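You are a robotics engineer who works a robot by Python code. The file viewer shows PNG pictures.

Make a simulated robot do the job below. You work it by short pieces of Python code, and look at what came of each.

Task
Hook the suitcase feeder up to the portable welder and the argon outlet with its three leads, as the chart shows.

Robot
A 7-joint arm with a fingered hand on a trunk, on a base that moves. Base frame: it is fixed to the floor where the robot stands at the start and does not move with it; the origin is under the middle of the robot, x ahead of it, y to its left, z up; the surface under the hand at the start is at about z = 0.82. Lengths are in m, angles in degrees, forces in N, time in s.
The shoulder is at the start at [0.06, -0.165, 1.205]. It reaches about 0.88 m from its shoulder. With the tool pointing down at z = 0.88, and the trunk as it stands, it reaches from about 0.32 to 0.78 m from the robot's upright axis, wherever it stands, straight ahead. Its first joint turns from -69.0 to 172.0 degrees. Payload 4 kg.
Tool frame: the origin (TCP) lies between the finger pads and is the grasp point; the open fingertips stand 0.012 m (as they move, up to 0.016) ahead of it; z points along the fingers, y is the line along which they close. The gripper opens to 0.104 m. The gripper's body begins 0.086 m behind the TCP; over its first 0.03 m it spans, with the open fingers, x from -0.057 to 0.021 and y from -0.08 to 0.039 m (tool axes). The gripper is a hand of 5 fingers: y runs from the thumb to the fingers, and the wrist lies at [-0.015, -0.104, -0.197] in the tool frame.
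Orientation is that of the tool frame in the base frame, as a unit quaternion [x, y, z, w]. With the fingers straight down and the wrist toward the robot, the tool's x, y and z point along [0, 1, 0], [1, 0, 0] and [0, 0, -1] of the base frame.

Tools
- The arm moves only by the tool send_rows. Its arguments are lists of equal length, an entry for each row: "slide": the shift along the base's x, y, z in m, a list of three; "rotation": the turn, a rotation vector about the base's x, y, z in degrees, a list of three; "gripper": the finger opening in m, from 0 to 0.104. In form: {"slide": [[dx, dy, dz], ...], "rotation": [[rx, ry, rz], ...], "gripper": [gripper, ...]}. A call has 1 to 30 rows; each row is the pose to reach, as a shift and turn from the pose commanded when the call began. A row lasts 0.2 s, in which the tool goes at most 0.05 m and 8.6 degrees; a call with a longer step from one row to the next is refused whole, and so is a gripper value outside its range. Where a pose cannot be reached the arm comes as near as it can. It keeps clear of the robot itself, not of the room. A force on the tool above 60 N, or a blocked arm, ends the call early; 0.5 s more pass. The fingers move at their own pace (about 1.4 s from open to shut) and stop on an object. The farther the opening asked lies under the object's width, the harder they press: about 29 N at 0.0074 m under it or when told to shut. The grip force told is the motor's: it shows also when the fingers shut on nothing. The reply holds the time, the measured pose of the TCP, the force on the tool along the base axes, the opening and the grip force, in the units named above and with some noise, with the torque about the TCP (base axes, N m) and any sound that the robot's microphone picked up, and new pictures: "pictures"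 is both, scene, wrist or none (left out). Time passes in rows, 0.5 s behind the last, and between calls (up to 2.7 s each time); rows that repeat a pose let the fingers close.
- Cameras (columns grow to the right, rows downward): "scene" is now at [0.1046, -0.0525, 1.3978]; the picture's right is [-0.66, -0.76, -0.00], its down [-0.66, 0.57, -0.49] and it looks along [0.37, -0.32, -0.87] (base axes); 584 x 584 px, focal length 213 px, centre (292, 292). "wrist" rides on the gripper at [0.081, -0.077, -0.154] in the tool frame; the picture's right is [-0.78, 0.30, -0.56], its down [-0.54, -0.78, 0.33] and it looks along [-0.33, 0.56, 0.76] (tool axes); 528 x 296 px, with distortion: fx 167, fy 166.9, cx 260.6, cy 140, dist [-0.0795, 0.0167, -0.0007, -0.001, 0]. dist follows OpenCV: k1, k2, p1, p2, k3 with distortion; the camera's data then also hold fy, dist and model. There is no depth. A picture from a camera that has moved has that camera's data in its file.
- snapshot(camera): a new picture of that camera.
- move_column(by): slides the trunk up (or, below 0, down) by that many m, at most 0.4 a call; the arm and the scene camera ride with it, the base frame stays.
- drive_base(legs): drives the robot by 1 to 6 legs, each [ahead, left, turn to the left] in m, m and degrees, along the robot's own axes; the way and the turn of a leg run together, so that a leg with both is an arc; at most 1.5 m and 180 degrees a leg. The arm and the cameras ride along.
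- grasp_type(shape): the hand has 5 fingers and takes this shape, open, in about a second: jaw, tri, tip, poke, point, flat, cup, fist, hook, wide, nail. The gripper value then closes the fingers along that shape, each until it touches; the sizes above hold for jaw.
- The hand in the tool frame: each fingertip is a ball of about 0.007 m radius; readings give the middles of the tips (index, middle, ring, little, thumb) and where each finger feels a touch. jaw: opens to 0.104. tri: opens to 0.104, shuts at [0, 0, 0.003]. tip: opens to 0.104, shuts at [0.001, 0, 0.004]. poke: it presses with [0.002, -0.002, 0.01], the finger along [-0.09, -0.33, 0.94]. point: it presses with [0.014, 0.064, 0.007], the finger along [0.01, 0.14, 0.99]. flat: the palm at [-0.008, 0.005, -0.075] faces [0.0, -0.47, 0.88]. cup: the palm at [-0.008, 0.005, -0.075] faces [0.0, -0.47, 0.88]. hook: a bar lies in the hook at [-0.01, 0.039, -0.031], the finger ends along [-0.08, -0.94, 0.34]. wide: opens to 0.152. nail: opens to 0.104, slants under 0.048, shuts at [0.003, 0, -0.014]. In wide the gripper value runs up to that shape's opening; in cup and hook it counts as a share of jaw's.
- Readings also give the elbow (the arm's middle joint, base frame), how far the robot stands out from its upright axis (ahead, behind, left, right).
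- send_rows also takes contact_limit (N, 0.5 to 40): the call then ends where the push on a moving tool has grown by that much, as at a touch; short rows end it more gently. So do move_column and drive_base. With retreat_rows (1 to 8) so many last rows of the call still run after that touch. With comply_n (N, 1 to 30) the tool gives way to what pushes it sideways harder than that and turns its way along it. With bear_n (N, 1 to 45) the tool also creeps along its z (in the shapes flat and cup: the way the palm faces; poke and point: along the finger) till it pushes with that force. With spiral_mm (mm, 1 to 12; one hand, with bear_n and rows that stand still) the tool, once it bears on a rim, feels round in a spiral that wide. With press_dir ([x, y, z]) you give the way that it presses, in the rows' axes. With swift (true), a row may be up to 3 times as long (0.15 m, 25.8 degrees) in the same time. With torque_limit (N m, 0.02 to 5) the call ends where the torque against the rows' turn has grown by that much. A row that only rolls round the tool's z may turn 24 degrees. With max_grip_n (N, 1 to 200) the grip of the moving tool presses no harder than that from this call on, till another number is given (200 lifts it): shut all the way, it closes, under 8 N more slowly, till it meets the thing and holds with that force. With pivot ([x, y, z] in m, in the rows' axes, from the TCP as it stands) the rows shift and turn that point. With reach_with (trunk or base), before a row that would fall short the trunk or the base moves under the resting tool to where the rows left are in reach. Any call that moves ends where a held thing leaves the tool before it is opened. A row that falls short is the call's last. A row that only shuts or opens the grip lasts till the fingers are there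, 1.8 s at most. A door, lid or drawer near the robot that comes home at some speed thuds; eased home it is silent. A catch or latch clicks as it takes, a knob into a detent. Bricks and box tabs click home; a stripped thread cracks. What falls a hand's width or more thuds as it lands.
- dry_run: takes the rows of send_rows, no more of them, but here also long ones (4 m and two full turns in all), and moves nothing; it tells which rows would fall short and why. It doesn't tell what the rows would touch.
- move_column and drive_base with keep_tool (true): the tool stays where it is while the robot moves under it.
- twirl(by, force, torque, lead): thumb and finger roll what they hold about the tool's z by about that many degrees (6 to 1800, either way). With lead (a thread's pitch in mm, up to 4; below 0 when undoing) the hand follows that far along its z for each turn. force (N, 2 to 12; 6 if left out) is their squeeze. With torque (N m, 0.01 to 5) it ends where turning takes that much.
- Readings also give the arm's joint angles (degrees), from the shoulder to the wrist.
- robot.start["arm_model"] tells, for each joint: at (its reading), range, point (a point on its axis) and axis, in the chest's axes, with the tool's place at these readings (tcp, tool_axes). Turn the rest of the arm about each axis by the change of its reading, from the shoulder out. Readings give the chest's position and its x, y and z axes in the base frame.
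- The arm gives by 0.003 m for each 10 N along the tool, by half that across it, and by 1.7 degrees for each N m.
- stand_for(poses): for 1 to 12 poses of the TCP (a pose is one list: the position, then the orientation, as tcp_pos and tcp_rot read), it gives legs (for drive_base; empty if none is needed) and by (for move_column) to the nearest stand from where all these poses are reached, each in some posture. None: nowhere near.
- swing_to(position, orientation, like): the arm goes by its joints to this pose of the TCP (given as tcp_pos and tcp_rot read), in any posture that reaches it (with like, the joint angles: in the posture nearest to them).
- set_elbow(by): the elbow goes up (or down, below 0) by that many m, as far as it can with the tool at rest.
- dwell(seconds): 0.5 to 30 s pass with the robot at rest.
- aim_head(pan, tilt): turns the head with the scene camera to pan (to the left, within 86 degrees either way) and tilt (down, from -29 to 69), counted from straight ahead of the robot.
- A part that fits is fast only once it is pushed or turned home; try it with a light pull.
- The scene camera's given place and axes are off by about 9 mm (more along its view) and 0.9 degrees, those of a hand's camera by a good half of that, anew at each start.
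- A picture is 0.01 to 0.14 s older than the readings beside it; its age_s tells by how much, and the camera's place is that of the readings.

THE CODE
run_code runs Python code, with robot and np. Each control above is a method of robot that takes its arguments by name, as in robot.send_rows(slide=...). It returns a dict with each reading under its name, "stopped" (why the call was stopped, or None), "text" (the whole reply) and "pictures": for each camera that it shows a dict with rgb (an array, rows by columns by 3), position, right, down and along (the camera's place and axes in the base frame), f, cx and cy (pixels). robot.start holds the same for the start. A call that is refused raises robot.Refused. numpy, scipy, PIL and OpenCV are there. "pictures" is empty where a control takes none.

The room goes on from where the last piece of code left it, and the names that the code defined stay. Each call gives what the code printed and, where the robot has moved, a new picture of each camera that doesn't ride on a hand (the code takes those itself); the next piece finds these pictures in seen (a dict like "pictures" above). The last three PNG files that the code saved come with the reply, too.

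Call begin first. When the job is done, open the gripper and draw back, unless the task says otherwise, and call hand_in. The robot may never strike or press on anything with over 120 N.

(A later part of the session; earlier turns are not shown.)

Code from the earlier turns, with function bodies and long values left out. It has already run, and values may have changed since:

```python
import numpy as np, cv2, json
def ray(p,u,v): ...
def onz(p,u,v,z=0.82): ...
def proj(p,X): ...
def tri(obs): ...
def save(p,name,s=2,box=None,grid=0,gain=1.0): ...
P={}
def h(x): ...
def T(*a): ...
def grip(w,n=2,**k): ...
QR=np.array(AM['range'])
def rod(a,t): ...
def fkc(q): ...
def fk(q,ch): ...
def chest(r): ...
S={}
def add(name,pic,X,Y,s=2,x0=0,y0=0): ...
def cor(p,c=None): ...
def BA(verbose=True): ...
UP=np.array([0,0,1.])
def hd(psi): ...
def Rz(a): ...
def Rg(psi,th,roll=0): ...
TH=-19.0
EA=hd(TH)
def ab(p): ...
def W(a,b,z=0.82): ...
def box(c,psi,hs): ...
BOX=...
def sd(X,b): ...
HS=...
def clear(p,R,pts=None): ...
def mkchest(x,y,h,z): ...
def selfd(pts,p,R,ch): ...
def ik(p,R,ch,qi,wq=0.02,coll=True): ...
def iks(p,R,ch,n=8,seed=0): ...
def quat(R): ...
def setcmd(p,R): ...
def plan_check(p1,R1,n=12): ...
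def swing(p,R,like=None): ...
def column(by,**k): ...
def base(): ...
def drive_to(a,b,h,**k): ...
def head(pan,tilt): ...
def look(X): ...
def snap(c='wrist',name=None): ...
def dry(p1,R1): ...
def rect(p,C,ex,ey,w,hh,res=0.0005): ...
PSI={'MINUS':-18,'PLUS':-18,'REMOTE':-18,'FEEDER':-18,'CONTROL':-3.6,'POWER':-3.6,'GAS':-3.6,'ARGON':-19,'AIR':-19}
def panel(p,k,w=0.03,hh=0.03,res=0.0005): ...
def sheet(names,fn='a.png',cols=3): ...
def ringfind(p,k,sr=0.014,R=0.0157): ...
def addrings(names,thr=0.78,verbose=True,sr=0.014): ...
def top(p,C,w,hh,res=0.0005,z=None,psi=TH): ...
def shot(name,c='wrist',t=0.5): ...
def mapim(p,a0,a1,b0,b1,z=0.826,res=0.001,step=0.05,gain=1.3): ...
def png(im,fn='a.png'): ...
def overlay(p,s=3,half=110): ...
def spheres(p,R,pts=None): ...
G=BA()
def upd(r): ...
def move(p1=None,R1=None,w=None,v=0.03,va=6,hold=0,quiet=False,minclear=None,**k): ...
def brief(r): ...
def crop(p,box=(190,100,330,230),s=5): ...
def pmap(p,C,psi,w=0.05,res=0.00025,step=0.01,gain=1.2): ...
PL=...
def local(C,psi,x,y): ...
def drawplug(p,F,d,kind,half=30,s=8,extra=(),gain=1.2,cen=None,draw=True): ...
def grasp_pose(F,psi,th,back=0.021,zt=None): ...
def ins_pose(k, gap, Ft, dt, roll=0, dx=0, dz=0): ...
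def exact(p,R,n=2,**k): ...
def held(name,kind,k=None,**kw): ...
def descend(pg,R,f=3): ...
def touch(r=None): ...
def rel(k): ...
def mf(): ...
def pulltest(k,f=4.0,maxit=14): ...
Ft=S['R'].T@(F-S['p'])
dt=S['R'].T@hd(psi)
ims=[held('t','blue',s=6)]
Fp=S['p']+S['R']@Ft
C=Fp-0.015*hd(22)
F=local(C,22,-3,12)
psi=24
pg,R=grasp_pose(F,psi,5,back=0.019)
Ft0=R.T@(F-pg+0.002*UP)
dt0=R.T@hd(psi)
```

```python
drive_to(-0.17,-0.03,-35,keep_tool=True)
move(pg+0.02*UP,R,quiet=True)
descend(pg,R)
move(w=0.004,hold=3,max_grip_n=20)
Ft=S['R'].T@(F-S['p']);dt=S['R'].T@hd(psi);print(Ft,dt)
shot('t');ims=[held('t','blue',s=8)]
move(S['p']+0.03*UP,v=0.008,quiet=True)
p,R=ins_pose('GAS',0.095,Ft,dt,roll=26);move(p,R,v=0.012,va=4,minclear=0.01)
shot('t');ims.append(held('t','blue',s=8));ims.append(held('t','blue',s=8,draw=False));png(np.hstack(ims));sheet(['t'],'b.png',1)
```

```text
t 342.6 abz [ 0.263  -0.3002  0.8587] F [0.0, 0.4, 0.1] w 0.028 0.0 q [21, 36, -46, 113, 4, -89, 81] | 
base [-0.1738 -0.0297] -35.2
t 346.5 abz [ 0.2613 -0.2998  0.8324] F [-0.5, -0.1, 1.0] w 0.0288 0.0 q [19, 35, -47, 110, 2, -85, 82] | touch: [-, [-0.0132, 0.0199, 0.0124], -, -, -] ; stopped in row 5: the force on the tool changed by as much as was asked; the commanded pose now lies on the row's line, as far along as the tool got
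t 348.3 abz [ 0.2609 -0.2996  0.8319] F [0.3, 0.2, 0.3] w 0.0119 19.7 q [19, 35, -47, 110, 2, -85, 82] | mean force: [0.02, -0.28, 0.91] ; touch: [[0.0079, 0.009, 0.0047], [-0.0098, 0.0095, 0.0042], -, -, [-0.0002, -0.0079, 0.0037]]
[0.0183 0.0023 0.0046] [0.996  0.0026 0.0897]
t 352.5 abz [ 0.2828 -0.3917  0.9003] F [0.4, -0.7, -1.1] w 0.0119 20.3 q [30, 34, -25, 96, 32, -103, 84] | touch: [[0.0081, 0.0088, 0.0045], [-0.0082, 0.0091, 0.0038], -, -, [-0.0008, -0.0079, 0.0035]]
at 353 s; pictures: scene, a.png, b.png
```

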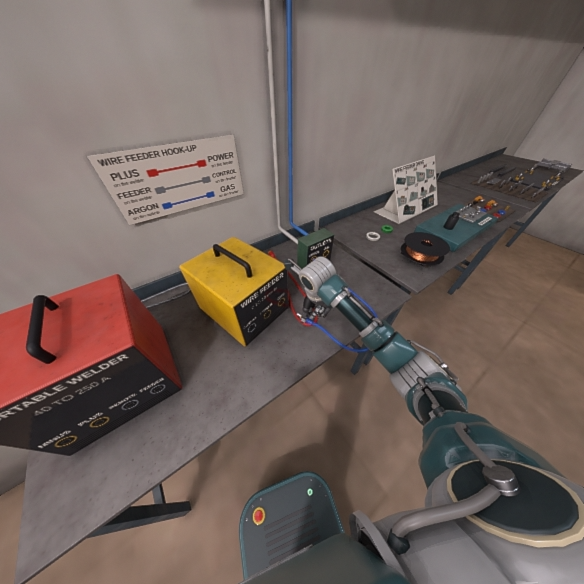

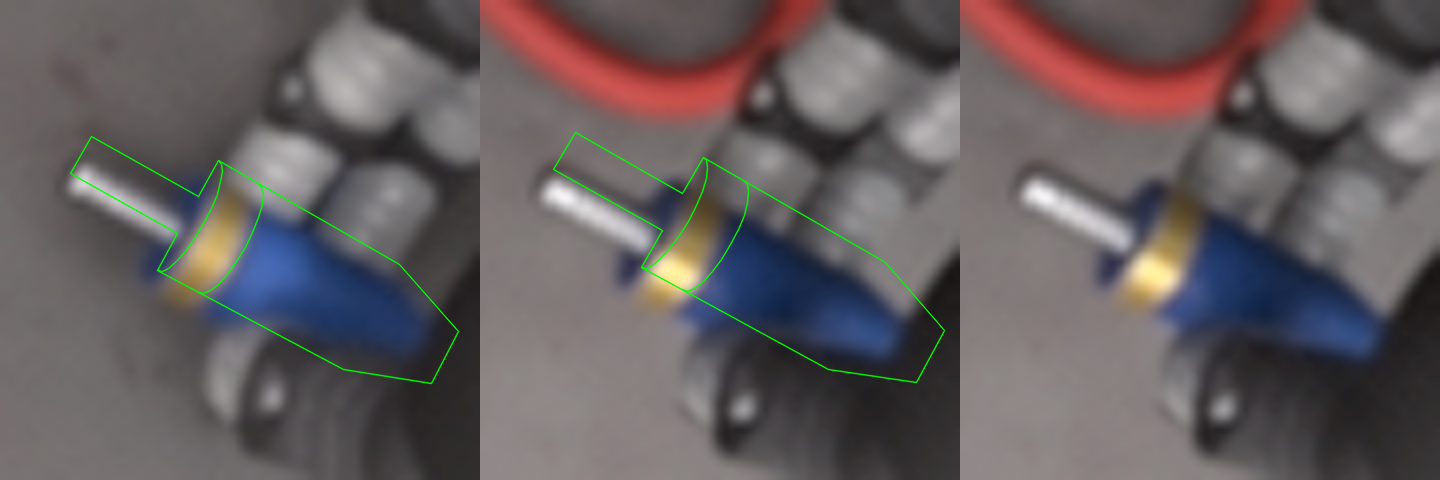

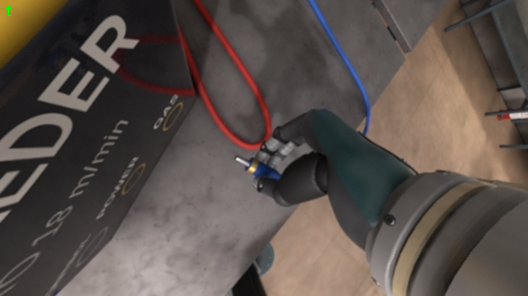

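```python
Ft=np.array([0.0183,-0.0005,0.0046]);dt=np.array([0.996,0,0.0897])
P['t2']=look(S['p']);shot('t');print(touch(),S['r']['width'],S['r']['fingertips'])
png(np.hstack([held('t','blue',s=10),held('t2','blue',s=15,half=20),held('t2','blue',s=15,half=20,draw=False)]))
```

```text
['touch: [[0.0076, 0.0093, 0.0043], [-0.0094, 0.0098, 0.0042], -, -, [-0.001, -0.007, 0.0028]]'] 0.0119 [[0.0079, 0.0132, 0.0045], [-0.009, 0.0137, 0.0037], [-0.0249, -0.0042, -0.0663], [-0.0363, -0.0061, -0.0696], [-0.0008, -0.013, 0.0035]]
at 355 s; pictures: scene, a.png
```

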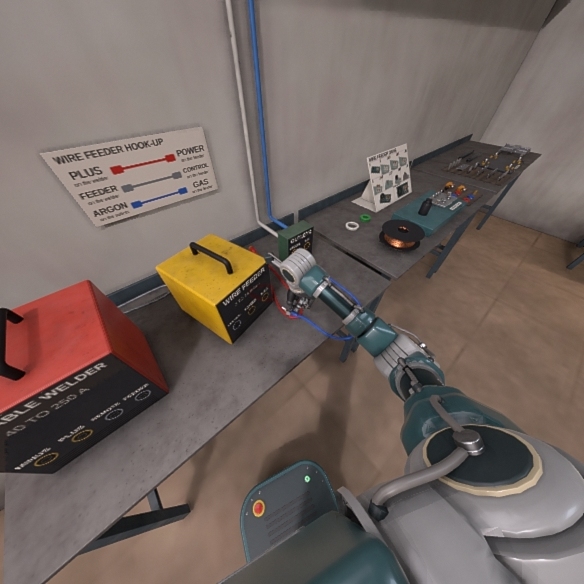

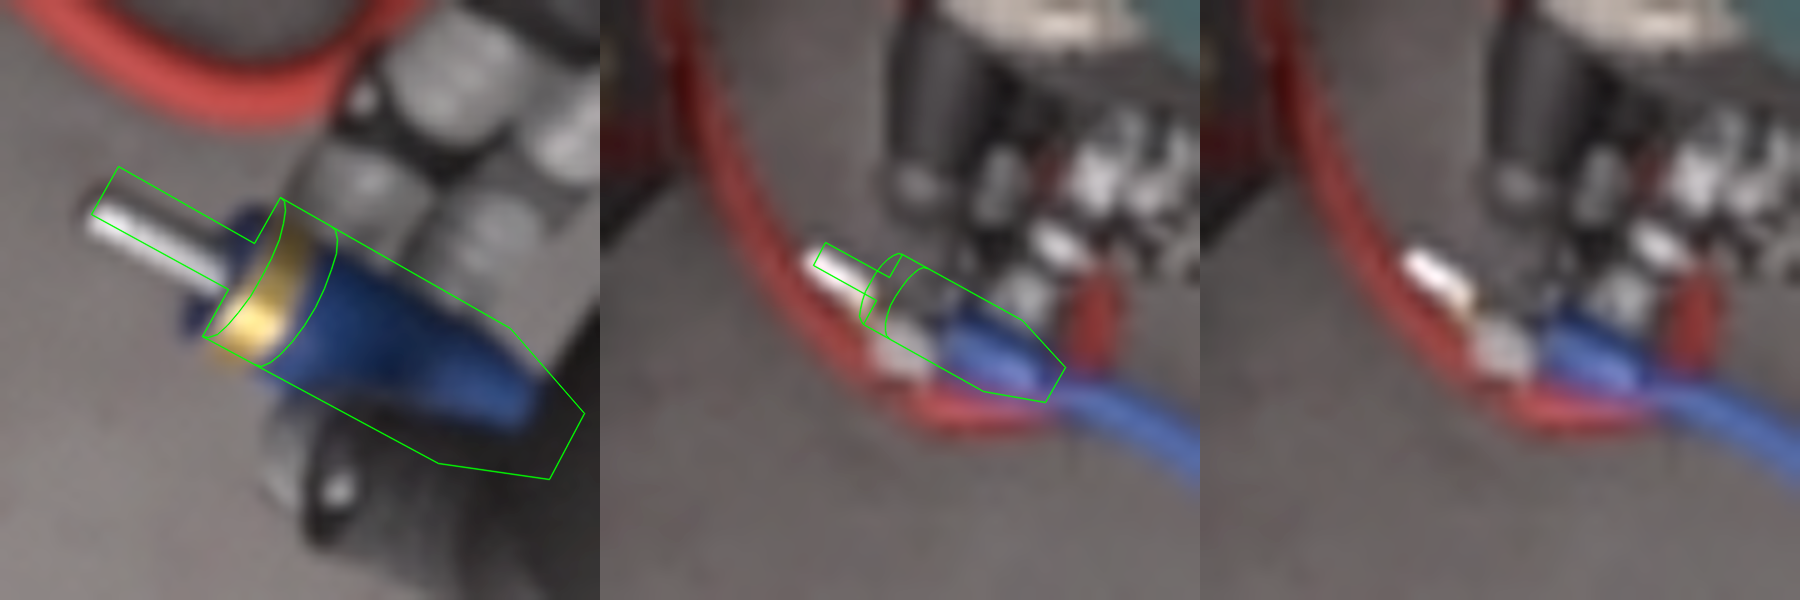

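```python
Ft=np.array([0.0183,-0.0008,0.0065]);dt=np.array([0.995,0,0.1])
def approach(k,roll,g0=0.03,g1=0.008,lim=3.5,dx=0,dz=0):
    p,R=ins_pose(k,g0+0.006,Ft,dt,roll,dx,dz);move(p,R,v=0.012,quiet=True,contact_limit=6)
    for g in (g0+0.003,g0,g0-0.002):
        p,R=ins_pose(k,g,Ft,dt,roll,dx,dz);move(p,R,v=0.003,quiet=True,hold=1)
    print(rel(k))
    p,R=ins_pose(k,g1,Ft,dt,roll,dx,dz);r=move(p,R,v=0.002,contact_limit=lim);print(rel(k));return r
print(plan_check(*ins_pose('GAS',0.001,Ft,dt,26)))
approach('GAS',26)
P['t2']=snap('scene');png(np.hstack([held('t2','blue','GAS',s=15,half=20),held('t2','blue',s=15,half=20,draw=False)]))
```

```text
((0.002, 'feeder', 4, np.float64(1.0)), np.float64(0.0), array([ 49.,  30., -45.,  75.,  40., -93.,  89.]))
gap 25.7 right 1.1 up -0.4 yaw -0.2 pitch -0.4 | Fn -0.2 Fr 0.0 Fu -0.7
t 362.3 abz [ 0.361  -0.3706  0.8996] F [-0.7, -1.3, -1.2] w 0.0125 20.2 q [41, 24, -30, 79, 28, -99, 81] | touch: [[0.0085, 0.0108, 0.0032], [-0.0083, 0.0086, 0.0029], -, -, [0.0008, -0.0087, 0.003]] ; stopped in row 9: the force on the tool changed by as much as was asked; the commanded pose now lies on the row's line, as far along as the tool got
gap 15.5 right -3.0 up -0.0 yaw 0.2 pitch -0.0 | Fn -0.6 Fr 1.3 Fu -1.2
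at 362 s; pictures: scene, a.png
```

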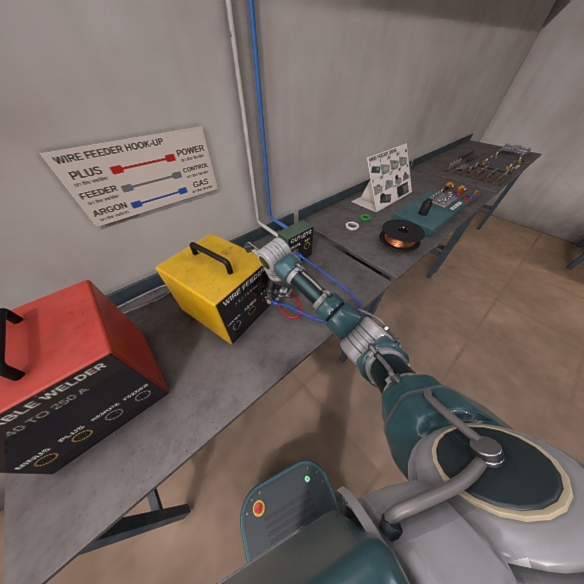

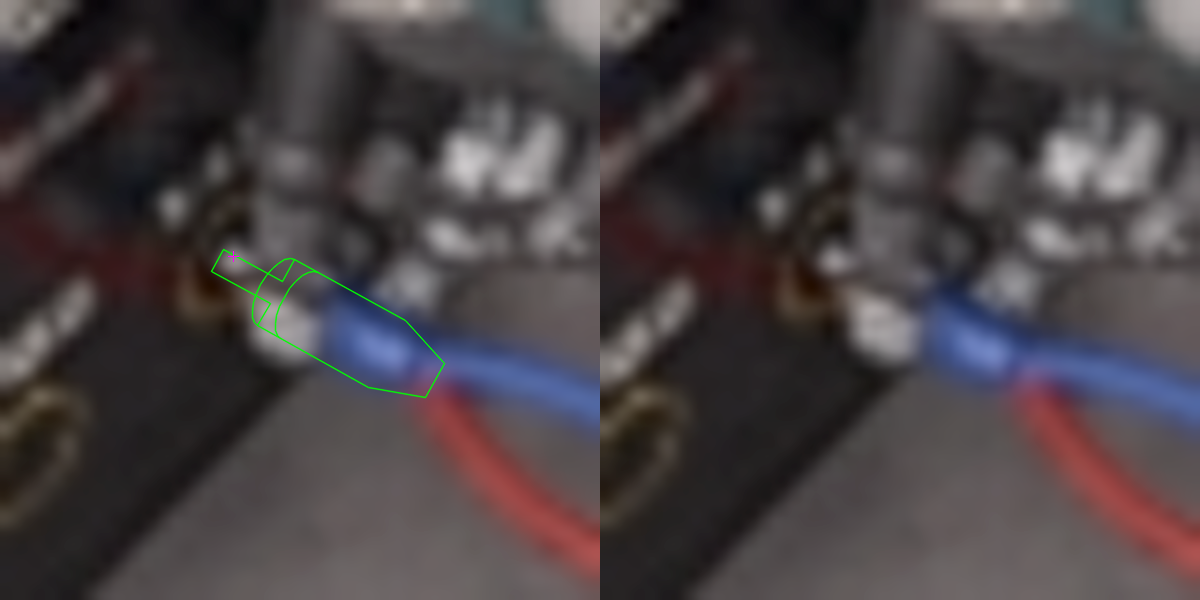

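```python
def push(k,fmax=24,maxit=16,step=0.002,gain=0.0004,gmin=-0.003):
    n=hd(PSI[k]);rt=hd(PSI[k]-90);F=mf()
    for i in range(maxit):
        lat=np.clip(gain*(F-n*(F@n)),-0.0012,0.0012)
        r=move(S['p']+step*n+lat,v=0.0012,hold=3,quiet=True)
        F=np.array(r['mean force']);heard=[l for l in r['text'].split('\n') if l.startswith('heard')]
        print('  ',rel(k).split('|')[0],np.round([F@n,F@rt,F[2]],1),'w',r['width'],heard)
        if heard or F@n<-fmax or r['stopped'] or (G[k]-S['p']-S['R']@Ft)@n<gmin: break
    print(touch())
    return r
move(S['p']+0.0012*hd(PSI['GAS']-90),hold=2,quiet=True);print(rel('GAS'))
push('GAS',fmax=9)
move(w=0.003,hold=2,max_grip_n=25,quiet=True)
push('GAS')
```

```text
gap 14.4 right -1.4 up 1.3 yaw 0.2 pitch -0.0 | Fn -1.3 Fr 2.6 Fu -0.8
   gap 12.8 right -0.0 up -0.2 yaw 0.3 pitch -0.2  [-4.1  1.2 -1.5] w 0.012 []
   gap 9.7 right -0.2 up -1.7 yaw 0.2 pitch -0.2  [-5.2  1.7 -1.1] w 0.0115 []
   gap 7.3 right 1.7 up -2.4 yaw 0.4 pitch 0.1  [-4.7  0.3 -0.1] w 0.0116 []
   gap 7.3 right 1.8 up -2.9 yaw 0.1 pitch -0.2  [-5.  -0.   1.1] w 0.0114 []
   gap 6.4 right 1.2 up -2.7 yaw 0.3 pitch -0.3  [-8.6  0.1 -1. ] w 0.0115 []
   gap 6.0 right 1.9 up -3.1 yaw 0.3 pitch -0.3  [-10.1   0.3  -0.2] w 0.0114 []
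['touch: [[0.0094, 0.0082, 0.004], [-0.0094, 0.0099, 0.0042], -, -, [-0.0013, -0.0094, 0.0033]]']
   gap 4.4 right 1.4 up -2.9 yaw 0.1 pitch -0.7  [-14.2  -1.4   0.3] w 0.0108 []
   gap 3.8 right 0.8 up -1.6 yaw 0.1 pitch -0.5  [-16.    0.4   0.1] w 0.0108 []
   gap 1.9 right 1.1 up -4.0 yaw 0.0 pitch -0.7  [-17.4  -0.7   1.2] w 0.0104 []
   gap 0.9 right 2.0 up -2.2 yaw 0.0 pitch -0.7  [-18.1  -2.    0.5] w 0.0104 []
   gap -0.9 right 1.3 up -2.4 yaw -0.0 pitch -0.8  [-17.7  -0.8   0.5] w 0.0104 []
   gap -2.4 right 1.9 up -2.6 yaw -0.3 pitch -0.8  [-19.1   0.6  -1.1] w 0.0104 ['heard: snap']
['touch: [[0.0097, 0.0084, 0.0046], [-0.0086, 0.0082, 0.0031], -, -, [-0.0041, -0.0093, 0.0033]]']
at 379 s; pictures: scene
```

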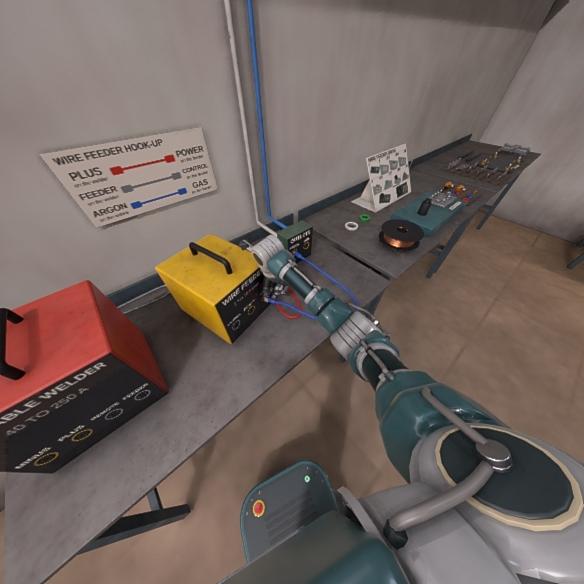

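```python
def release(k,w=0.034,up=0.04):
    n=hd(PSI[k])
    move(S['p']+0.0025*n,hold=1,quiet=True);print(rel(k))
    move(w=w,hold=3)
    move(S['p']-0.012*n-up*S['R'][:,2],v=0.01,contact_limit=6)
pulltest('GAS');release('GAS')
move(S['p']-0.09*hd(-3.6),v=0.02,minclear=0.005,quiet=True)
move(G['GAS']-0.09*hd(-3.6)+[0,-0.02,0.06],Rg(5,45),minclear=0.01)
shot('c5');n=hd(-3.6);png(drawplug(P['c5'],G['GAS']-0.003*n,n,'blue',s=10));sheet(['c5'],'b.png',1)
for k in ['CONTROL','POWER']: print(k,ringfind(P['c5'],k))
```

```text
gap -2.5 right 1.9 up -2.6 yaw -0.3 pitch -0.8 | Fn -19.7 Fr -0.4 Fu -1.0 [-19.1   1.1  -0.7]
   gap -2.3 right 1.9 up -2.6 yaw -0.2 pitch -0.7 | Fn -16.4 Fr -0.2 Fu -1.4 [-16.9   0.1  -1.4]
   gap -2.7 right 1.6 up -1.5 yaw -0.3 pitch -0.5 | Fn -10.7 Fr 2.1 Fu -1.8 [-11.3   1.6  -1.8]
   gap -2.4 right 1.5 up -1.5 yaw -0.0 pitch -0.3 | Fn -6.9 Fr 0.7 Fu -1.5 [-8.1  1.6 -0.1]
   gap -1.7 right 0.8 up -2.4 yaw -0.1 pitch -0.2 | Fn -4.1 Fr 1.9 Fu -1.9 [-4.5  2.5 -1.8]
   gap -1.8 right 0.9 up -2.4 yaw 0.0 pitch -0.1 | Fn -2.7 Fr 0.8 Fu -1.5 [-3.3  0.9 -0.9]
   gap -0.3 right 0.9 up -1.2 yaw 0.1 pitch -0.1 | Fn 2.4 Fr 0.6 Fu -1.2 [ 1.9  0.2 -1.3]
   gap -0.3 right 0.9 up -1.2 yaw 0.2 pitch 0.1 | Fn 5.6 Fr 1.5 Fu -2.2 [ 4.1  0.6 -1.3]
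gap -0.6 right 1.1 up -1.4 yaw -0.0 pitch 0.0 | Fn 1.4 Fr 0.8 Fu 0.6
t 389.7 abz [ 0.3788 -0.3691  0.8967] F [-0.3, 0.1, 0.4] w 0.0342 0.0 q [43, 22, -30, 74, 27, -98, 80] | mean force: [-0.25, 0.06, 0.49]
t 391.9 abz [ 0.3673 -0.3923  0.9328] F [0.7, 0.0, -0.2] w 0.0342 0.0 q [44, 25, -28, 78, 29, -102, 79] | 
t 395.6 abz [ 0.3137 -0.4027  0.9553] F [-0.9, 0.2, 0.2] w 0.0338 0.0 q [4, 36, -12, 116, 7, -60, 95] | 
CONTROL (array([152.0203, 275.9998]), 0.9463575482368469, np.float64(-3.7976328283548244e-05), np.float64(0.001125751391053198))
POWER (array([187.4885, 221.6621]), 0.9509524703025818, np.float64(-0.00029459883272647813), np.float64(0.0012079929411411283))
at 396 s; pictures: scene, a.png, b.png
```

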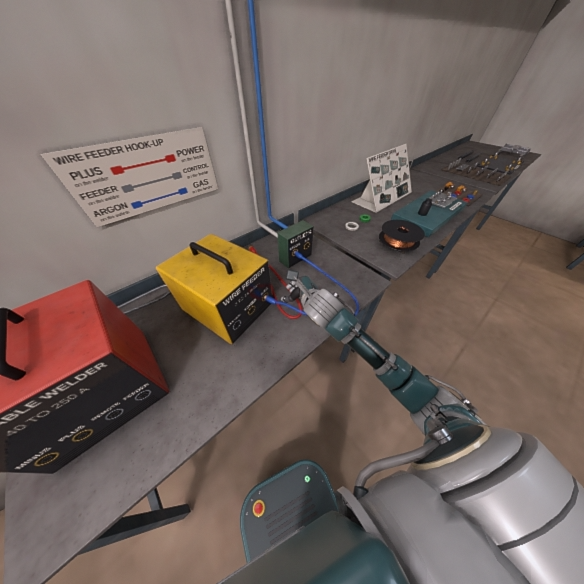

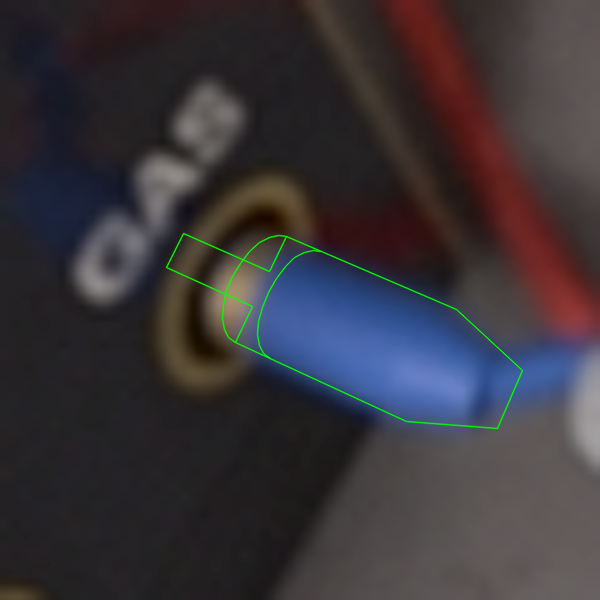

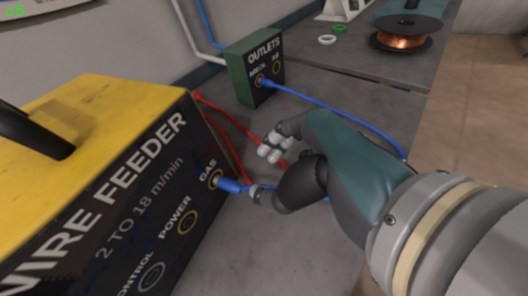

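```python
move(W(0.33,-0.47,1.12),Rg(0,35),minclear=0.02,quiet=True)
column(0.06)
drive_to(-0.15,-0.35,-25)
shot('d0');P['sd0']=look(W(0.4,-0.45))
png(mapim(P['sd0'],0.0,0.82,-0.8,-0.1,res=0.001));sheet(['d0'],'b.png',1)
```

```text
t 402.8 abz [ 0.4198 -0.7058  1.178 ] F [-0.7, 0.3, 0.5] w 0.0338 0.1 q [33, 43, -12, 114, 24, -93, 86] | 
base [-0.149  -0.3553] -25.1
at 405 s; pictures: scene, a.png, b.png
```

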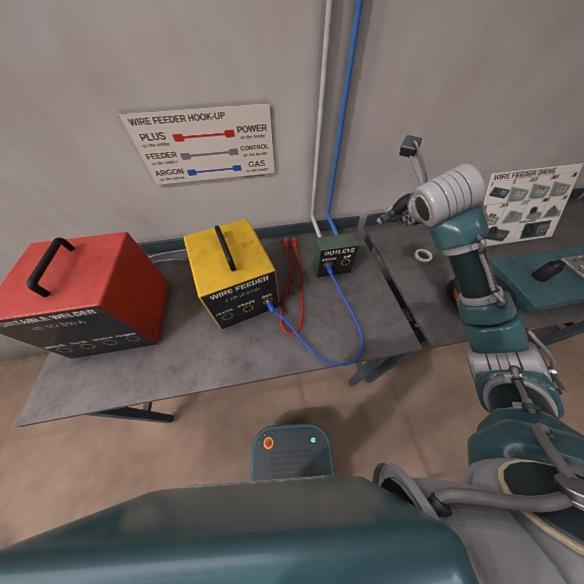

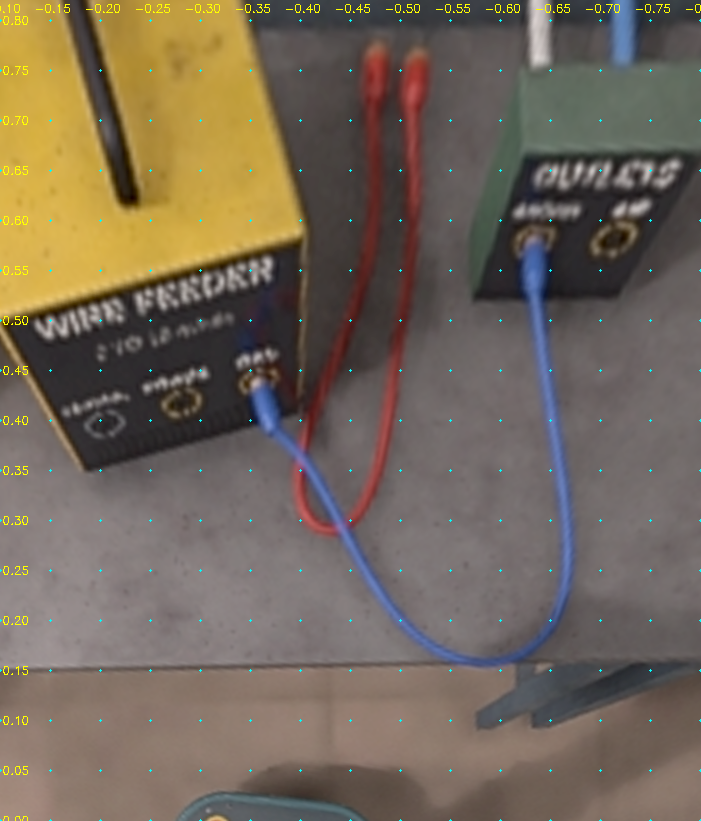

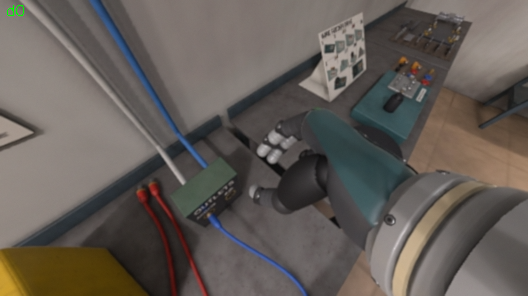

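```python
BOX['welder']=box([0.4935,0.0125,0.955],-18.2,[0.135,0.137,0.134])
print({k:ab(G[k]) for k in ['fFL','fFR','fBL','fBR','wFL','wFR','wBL','wBR','oFR','oBL']})
print([ab(BOX[k][0]+BOX[k][1]@(BOX[k][2]*[i,j,1])) for k in ['feeder','welder'] for i in (-1,1) for j in (1,-1)])
BOX['upstand']=box(W(0.80,-0.3,0.84),TH,[0.012,0.7,0.025])
def bestbase(poses,a_rng,b_rng,h_rng,z_rng,q0=None,top=6):
    out=[]
    for a in a_rng:
      for b in b_rng:
        for h_ in h_rng:
          for z in z_rng:
            ch=mkchest(*W(a,b)[:2],h_,z);q=np.array([40,30,-45,90,10,-85,110.]) if q0 is None else np.array(q0,float);ok=True;mm=99;cl=9;qs=[]
            for p,R in poses:
                q,e,pts=ik(p,R,ch,q,wq=0.01)
                if e>0.003: ok=False;break
                mm=min(mm,np.minimum(q-QR[:,0],QR[:,1]-q).min());qs.append(np.round(q).astype(int).tolist())
                X,r=spheres(p,R,pts);n=len(HS);cl=min(cl,(np.min([sd(X[n:],bb) for bb in BOX.values()],0)-r[n:]).min())
            if ok: out.append((min(mm,35)+min(cl,0.06)*500,a,b,h_,z,round(mm),round(cl,3),qs))
    out.sort(key=lambda t:-t[0])
    for o in out[:top]: print(o[1:])
    return out
pr=W(0.742,-0.475,0.835);Rr=Rg(-10,35,14);print(clear(pr,Rr))
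o=bestbase([(pr,Rr),(W(0.66,-0.475,1.25),Rr)],[-0.08,0.0],[-0.3,-0.42,-0.55],[-15,-35],[1.3,1.4])
```

```text
{'fFL': array([ 0.3474, -0.1849,  1.0369]), 'fFR': array([ 0.4061, -0.3963,  1.0386]), 'fBL': array([ 0.6032, -0.112 ,  1.0395]), 'fBR': array([ 0.6615, -0.3263,  1.0387]), 'wFL': array([0.3246, 0.3032, 1.0886]), 'wFR': array([0.3288, 0.0322, 1.0866]), 'wBL': array([0.5917, 0.3095, 1.088 ]), 'wBR': array([0.596 , 0.0365, 1.0874]), 'oFR': array([ 0.5255, -0.7189,  0.9775]), 'oBL': array([ 0.5893, -0.5725,  0.9773])}
[array([ 0.3442, -0.1815,  1.04  ]), array([ 0.4042, -0.3994,  1.04  ]), array([ 0.6064, -0.1093,  1.04  ]), array([ 0.6665, -0.3272,  1.04  ]), array([0.3256, 0.3076, 1.089 ]), array([0.3295, 0.0336, 1.089 ]), array([0.5956, 0.3114, 1.089 ]), array([0.5994, 0.0374, 1.089 ])]
(0.02, 'table', 7)
(0.0, -0.3, -15, 1.3, 20, np.float64(0.054), [[60, 26, -86, 52, 31, -57, 150], [107, 47, -93, 96, 64, -95, 146]])
(0.0, -0.42, -15, 1.3, 15, np.float64(0.059), [[53, 9, -64, 43, 12, -65, 146], [110, 30, -97, 91, 69, -97, 157]])
(0.0, -0.3, -35, 1.3, 8, np.float64(0.026), [[65, -13, -114, 10, 62, -40, 134], [88, 16, -65, 81, 44, -103, 131]])
at 405 s; pictures: none, as the robot has not moved
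```

```python
move(W(0.38,-0.68,1.15),Rg(-5,35,10),minclear=0.03,quiet=True)
drive_to(-0.02,-0.35,-17)
print(S['r']['chest position'])
r=upd(robot.grasp_type(shape='tip'));move(w=0.032,hold=1,quiet=True)
move(W(0.68,-0.51,1.1),Rr,minclear=0.02)
column(1.3-S['r']['chest position'][2])
move(W(0.70,-0.50,0.9),Rr,minclear=0.015)
shot('r0');C=W(0.742,-0.495,0.832)
png(np.hstack([pmap(P[n],C,-19) for n in ['r0','o4']]));sheet(['r0'],'b.png',1)
```

```text
t 408.0 abz [ 0.544  -0.6008  1.1521] F [-0.1, 0.5, -0.2] w 0.0338 0.1 q [30, 37, -11, 121, 18, -107, 101] | 
base [-0.0208 -0.3522] -17.5
[-0.1328, -0.3273, 1.3397]
t 413.4 abz [ 0.6815 -0.5104  1.0982] F [0.1, -0.6, 0.3] w 0.0341 0.0 q [46, 17, -26, 87, 0, -100, 114] | 
t 416.1 abz [ 0.7012 -0.5012  0.8983] F [0.0, -0.6, 0.2] w 0.0341 0.0 q [39, 13, -30, 67, -5, -76, 122] |
at 417 s; pictures: scene, a.png, b.png
```

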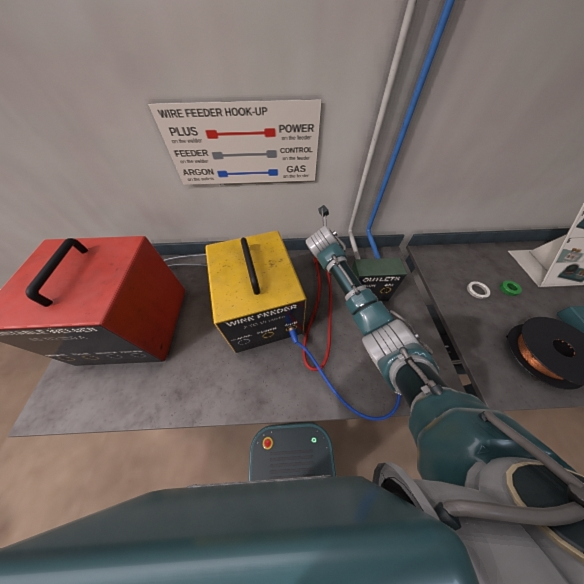

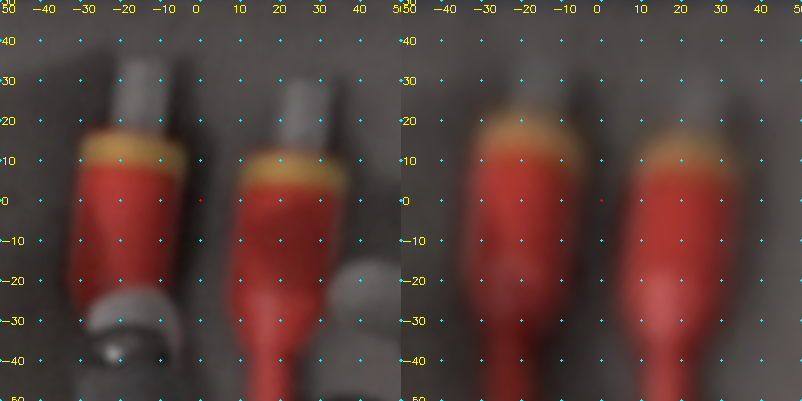

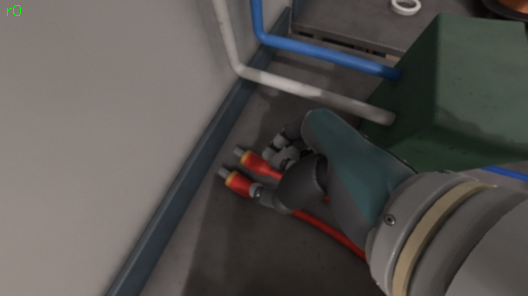

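```python
PL['red']=dict(r=0.013,L=0.038,Lc=0.052,rc=0.006,pin=0.021,rp=0.0062)
F=local(C,-19,-17,15);F[2]=0.833;psi=-23.5
A=F-0.018*hd(psi);R=Rg(-14,36,11)
pg=A+0.003*hd(psi+90)-0.0035*R[:,2];pg[2]=0.8365
print(plan_check(pg,R),[ (k,round(float((sd(spheres(pg,R)[0],b)-HS[:,3]).min()),3)) for k,b in BOX.items()])
move(pg+0.035*UP,R,w=0.033,minclear=0.008,quiet=True)
move(pg+0.03*UP,R,quiet=True)
shot('t');ims=[drawplug(P['t'],F,hd(psi),'red',s=6,half=40)]
r=move(pg-0.003*UP,R,v=0.003,contact_limit=4)
shot('t');ims.append(drawplug(P['t'],F,hd(psi),'red',s=6,half=40));png(np.hstack(ims))
```

```text
((0.012, 'feeder', 1, np.float64(1.0)), np.float64(0.0), array([ 47.,   3., -34.,  37., -14., -62., 134.])) [('table', 0.022), ('wall', 0.057), ('welder', 0.397), ('whandle', 0.527), ('feeder', 0.012), ('fhandle', 0.115), ('outlet', 0.082), ('pipes', 0.061), ('upstand', 0.05)]
t 421.2 abz [ 0.7364 -0.4727  0.8433] F [0.4, 0.1, 0.3] w 0.0308 0.1 q [47, 2, -33, 40, -15, -64, 133] | stopped in row 10: the force on the tool changed by as much as was asked; the commanded pose now lies on the row's line, as far along as the tool got
at 422 s; pictures: scene, a.png
```

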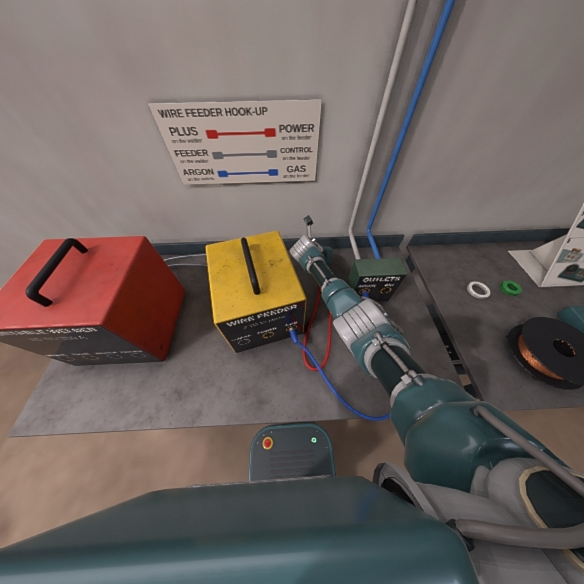

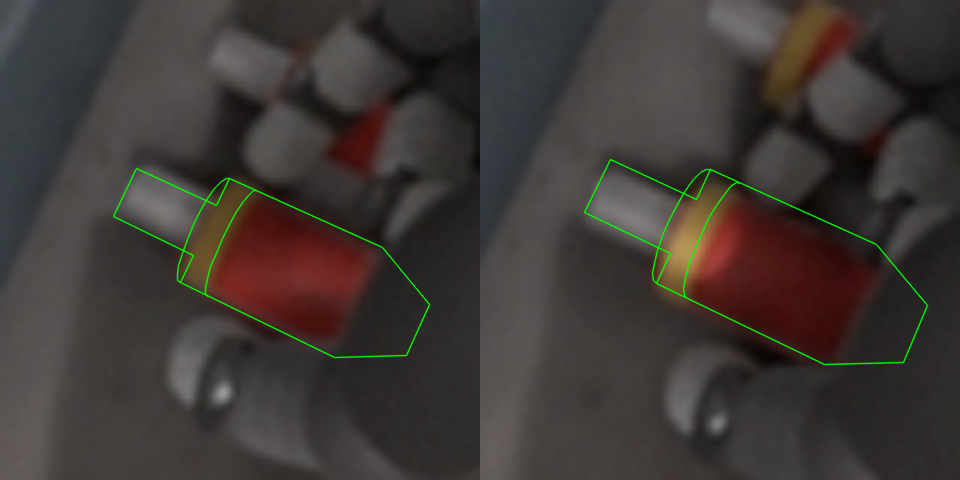

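```python
r=move(pg-0.003*UP,R,v=0.002,contact_limit=4)
move(w=0.008,hold=4,max_grip_n=200)
Ft=S['R'].T@(F-S['p']);dt=S['R'].T@hd(psi);print(Ft,dt)
shot('t');ims=[held('t','red',s=6,half=40)]
move(S['p']+0.02*UP-0.005*EA,v=0.005)
shot('t',t=2);ims.append(held('t','red',s=6,half=40));png(np.hstack(ims));print(touch(),S['r']['width'])
```

```text
t 423.8 abz [ 0.7365 -0.4737  0.8363] F [0.7, -0.8, 2.4] w 0.0323 0.1 q [47, 2, -33, 38, -15, -62, 134] | touch: [[-0.0054, 0.0239, 0.0114], -, -, -, -] ; stopped in row 6: the force on the tool changed by as much as was asked; the commanded pose now lies on the row's line, as far along as the tool got
t 426.3 abz [ 0.7353 -0.4744  0.8357] F [1.2, 0.6, 0.0] w 0.0211 12.8 q [47, 2, -33, 38, -15, -63, 134] | mean force: [0.09, -0.24, 0.84] ; touch: [[0.0002, 0.0123, 0.0033], -, -, -, [-0.0022, -0.0132, 0.002]]
[0.0163 0.0058 0.0138] [0.8187 0.158  0.552 ]
t 428.2 abz [ 0.7306 -0.476   0.8557] F [0.3, -0.6, -0.4] w 0.017 29.2 q [45, 4, -32, 46, -14, -68, 132] | touch: [[0.0006, 0.0114, 0.0037], -, -, -, [-0.0077, -0.0118, 0.0023]]
['touch: [[0.0011, 0.0123, 0.0028], -, -, -, [-0.0024, -0.0136, 0.0013]]'] 0.0169
at 430 s; pictures: scene, a.png
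```

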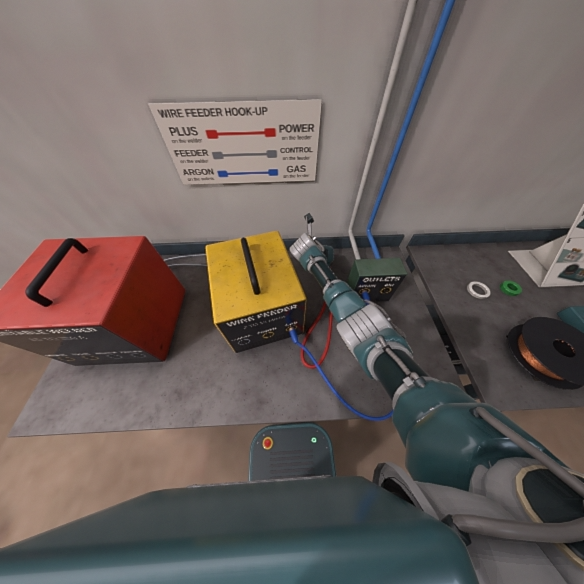

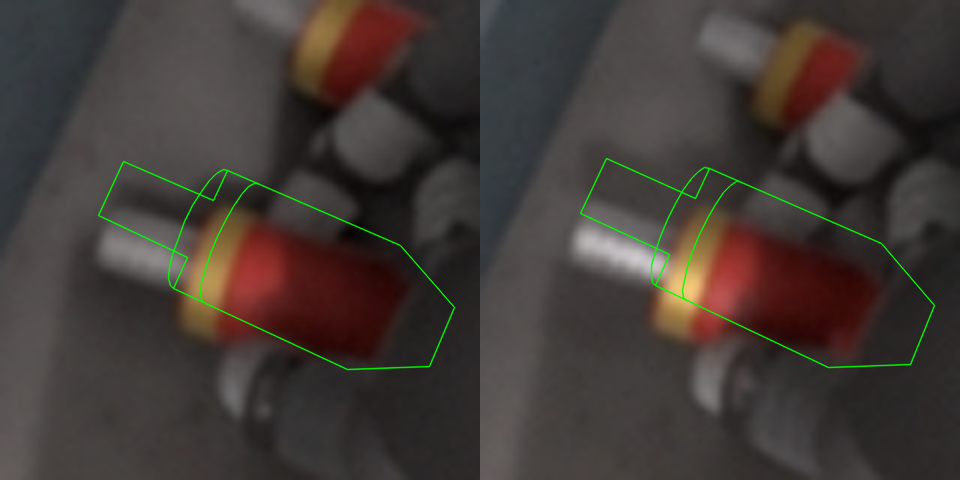

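```python
move(w=0.008,hold=3,max_grip_n=20)
Ft=np.array([0.0163,-0.001,0.0138]);dt=np.array([0.83,0,0.56])
ims=[]
for i in range(2):
    shot('t',t=3);ims.append(held('t','red',s=6,half=40));print(touch(),S['r']['width'],S['r']['grasp_force'])
png(np.hstack(ims))
```

```text
t 431.1 abz [ 0.73   -0.4756  0.8556] F [0.1, -0.2, -1.6] w 0.0174 21.0 q [45, 4, -32, 46, -14, -68, 132] | mean force: [0.31, -0.18, -0.7] ; touch: [[0.0002, 0.0113, 0.0038], -, -, -, [-0.0032, -0.0123, 0.0023]]
['touch: [[0.001, 0.0122, 0.0037], -, -, -, [-0.0041, -0.0118, 0.0023]]'] 0.0181 20.5
['touch: [[0.001, 0.0121, 0.0039], -, -, -, [-0.0022, -0.014, 0.002]]'] 0.0185 20.0
at 437 s; pictures: scene, a.png
```

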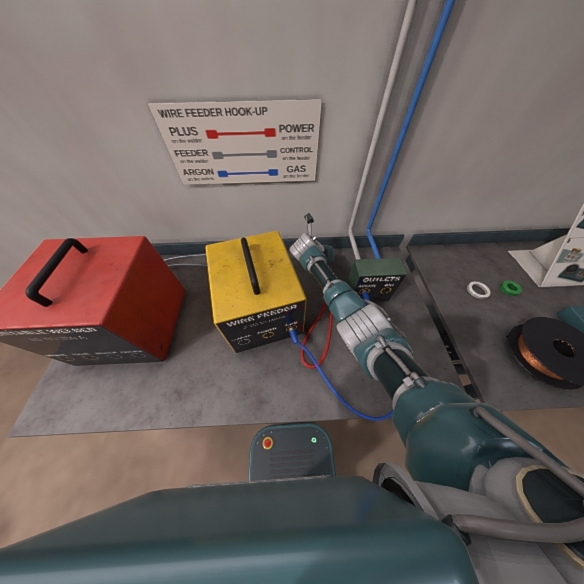

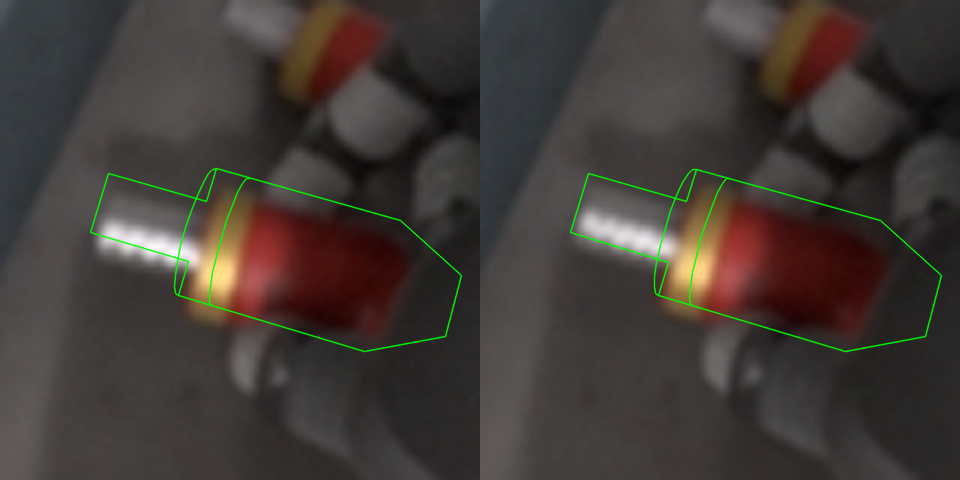

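```python
move(W(0.71,-0.49,0.95),Rg(-14,42,8),v=0.015,minclear=0.008)
move(W(0.68,-0.49,1.1),Rg(-14,50,8),v=0.02,minclear=0.008)
shot('t');a=held('t','red',s=6,half=40);P['t2']=look(W(0.45,-0.45,0.85))
png(a);save(P['t2'],'b.png',s=3,box=(150,130,450,430))
```

```text
t 439.0 abz [ 0.7079 -0.4893  0.951 ] F [-0.4, 0.3, -1.0] w 0.0185 19.8 q [40, 10, -31, 72, -16, -82, 128] | touch: [[0.0008, 0.0121, 0.0038], -, -, -, [-0.0024, -0.0133, 0.002]]
t 441.4 abz [ 0.6817 -0.4892  1.0975] F [-1.1, 0.1, -1.2] w 0.0186 20.0 q [43, 13, -29, 93, -17, -97, 124] | touch: [[0.0018, 0.0128, 0.0044], -, -, -, [-0.0026, -0.0134, 0.0018]]
at 443 s; pictures: scene, a.png, b.png
```

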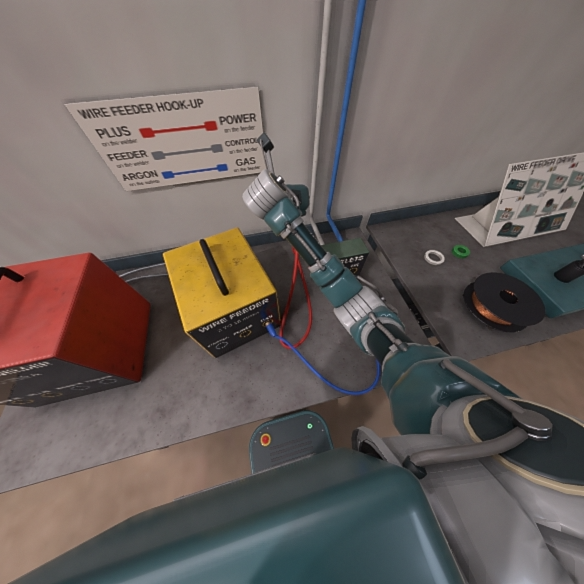

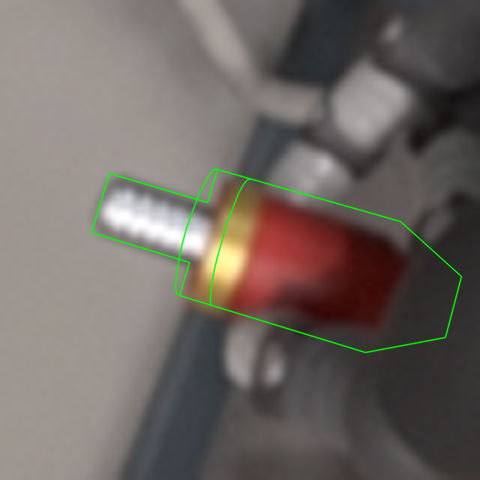

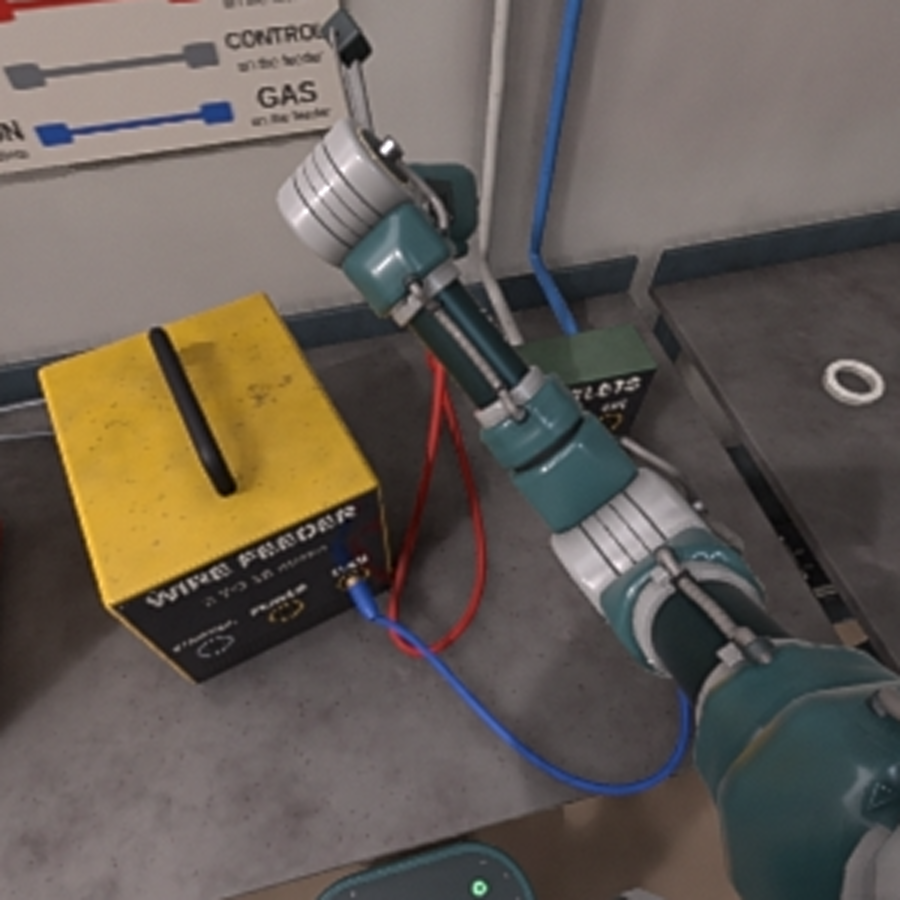

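```python
print(S['r']['trunk travel left (down, up)'])
r=column(0.11,contact_limit=5);brief(r)
move(W(0.68,-0.49,1.3),Rg(-10,62,8),v=0.02,minclear=0.008)
shot('t');a=held('t','red',s=6,half=40);P['t2']=look(W(0.45,-0.45,0.85))
png(a);save(P['t2'],'b.png',s=3,box=(150,130,450,430))
```

```text
[-0.795, 0.115]
t 450.4 abz [ 0.6834 -0.4879  1.2091] F [0.8, 0.3, -1.5] w 0.0209 19.8 q [43, 13, -30, 93, -17, -97, 124] | touch: [[0.0054, 0.0128, 0.0039], -, -, -, [0.002, -0.0126, 0.0024]]
t 452.3 abz [ 0.679  -0.4884  1.3003] F [-0.8, -0.4, -2.1] w 0.0208 19.7 q [45, 14, -27, 102, -18, -96, 124] | touch: [[0.0063, 0.0121, 0.0042], -, -, -, [0.0018, -0.0123, 0.0033]]
at 454 s; pictures: scene, a.png, b.png
```

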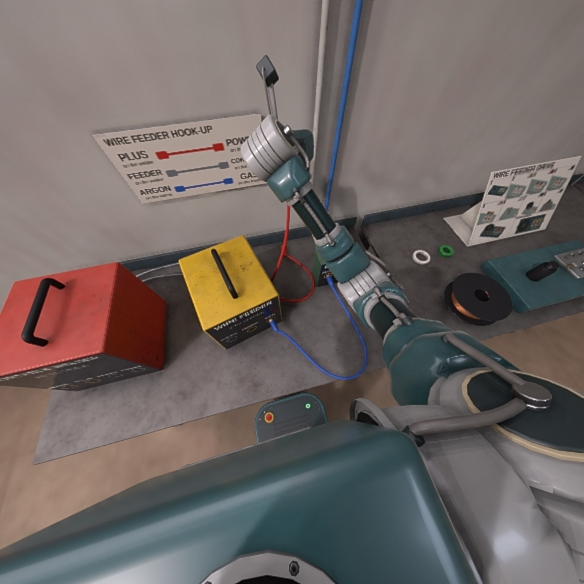

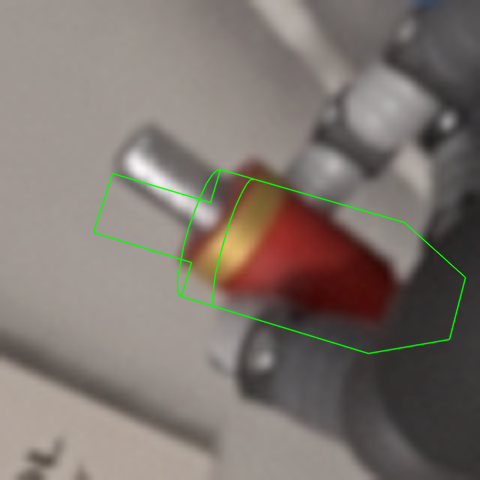

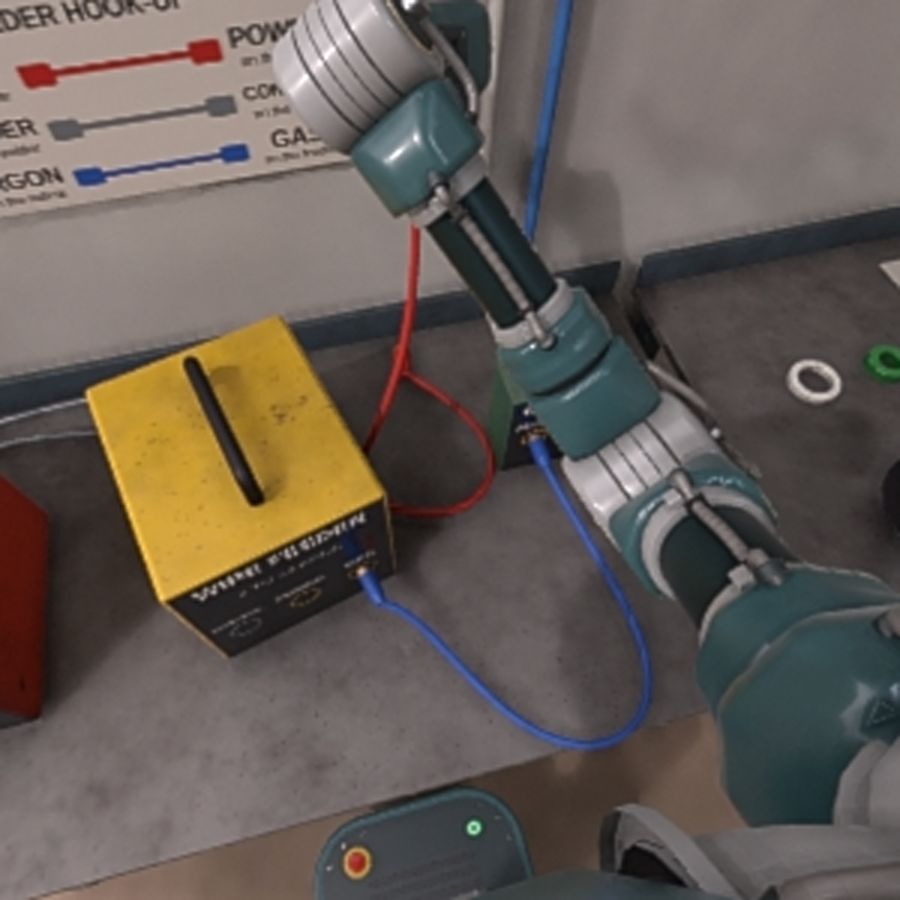

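```python
drive_to(-0.27,-0.35,-17)
move(W(0.33,-0.44,1.22),Rg(0,45,5),v=0.025,minclear=0.01)
shot('t');a=held('t','red',s=6,half=40);P['t2']=look(W(0.4,-0.4,0.85))
png(a);save(P['t2'],'b.png',s=3,box=(150,130,450,430))
```

```text
t 456.7 abz [ 0.4361 -0.4839  1.3001] F [-0.4, -0.1, -1.8] w 0.0181 20.0 q [45, 14, -27, 102, -18, -96, 124] | touch: [[-0.0008, 0.0129, 0.0038], -, -, -, [-0.0037, -0.0119, 0.0019]]
base [-0.2615 -0.3442] -17.2
t 458.9 abz [ 0.3286 -0.4388  1.2182] F [0.0, -0.2, -1.2] w 0.018 19.9 q [35, 16, -32, 118, -12, -109, 112] | touch: [[0.0001, 0.0118, 0.0045], -, -, -, [-0.003, -0.0117, 0.003]]
at 461 s; pictures: scene, a.png, b.png
```

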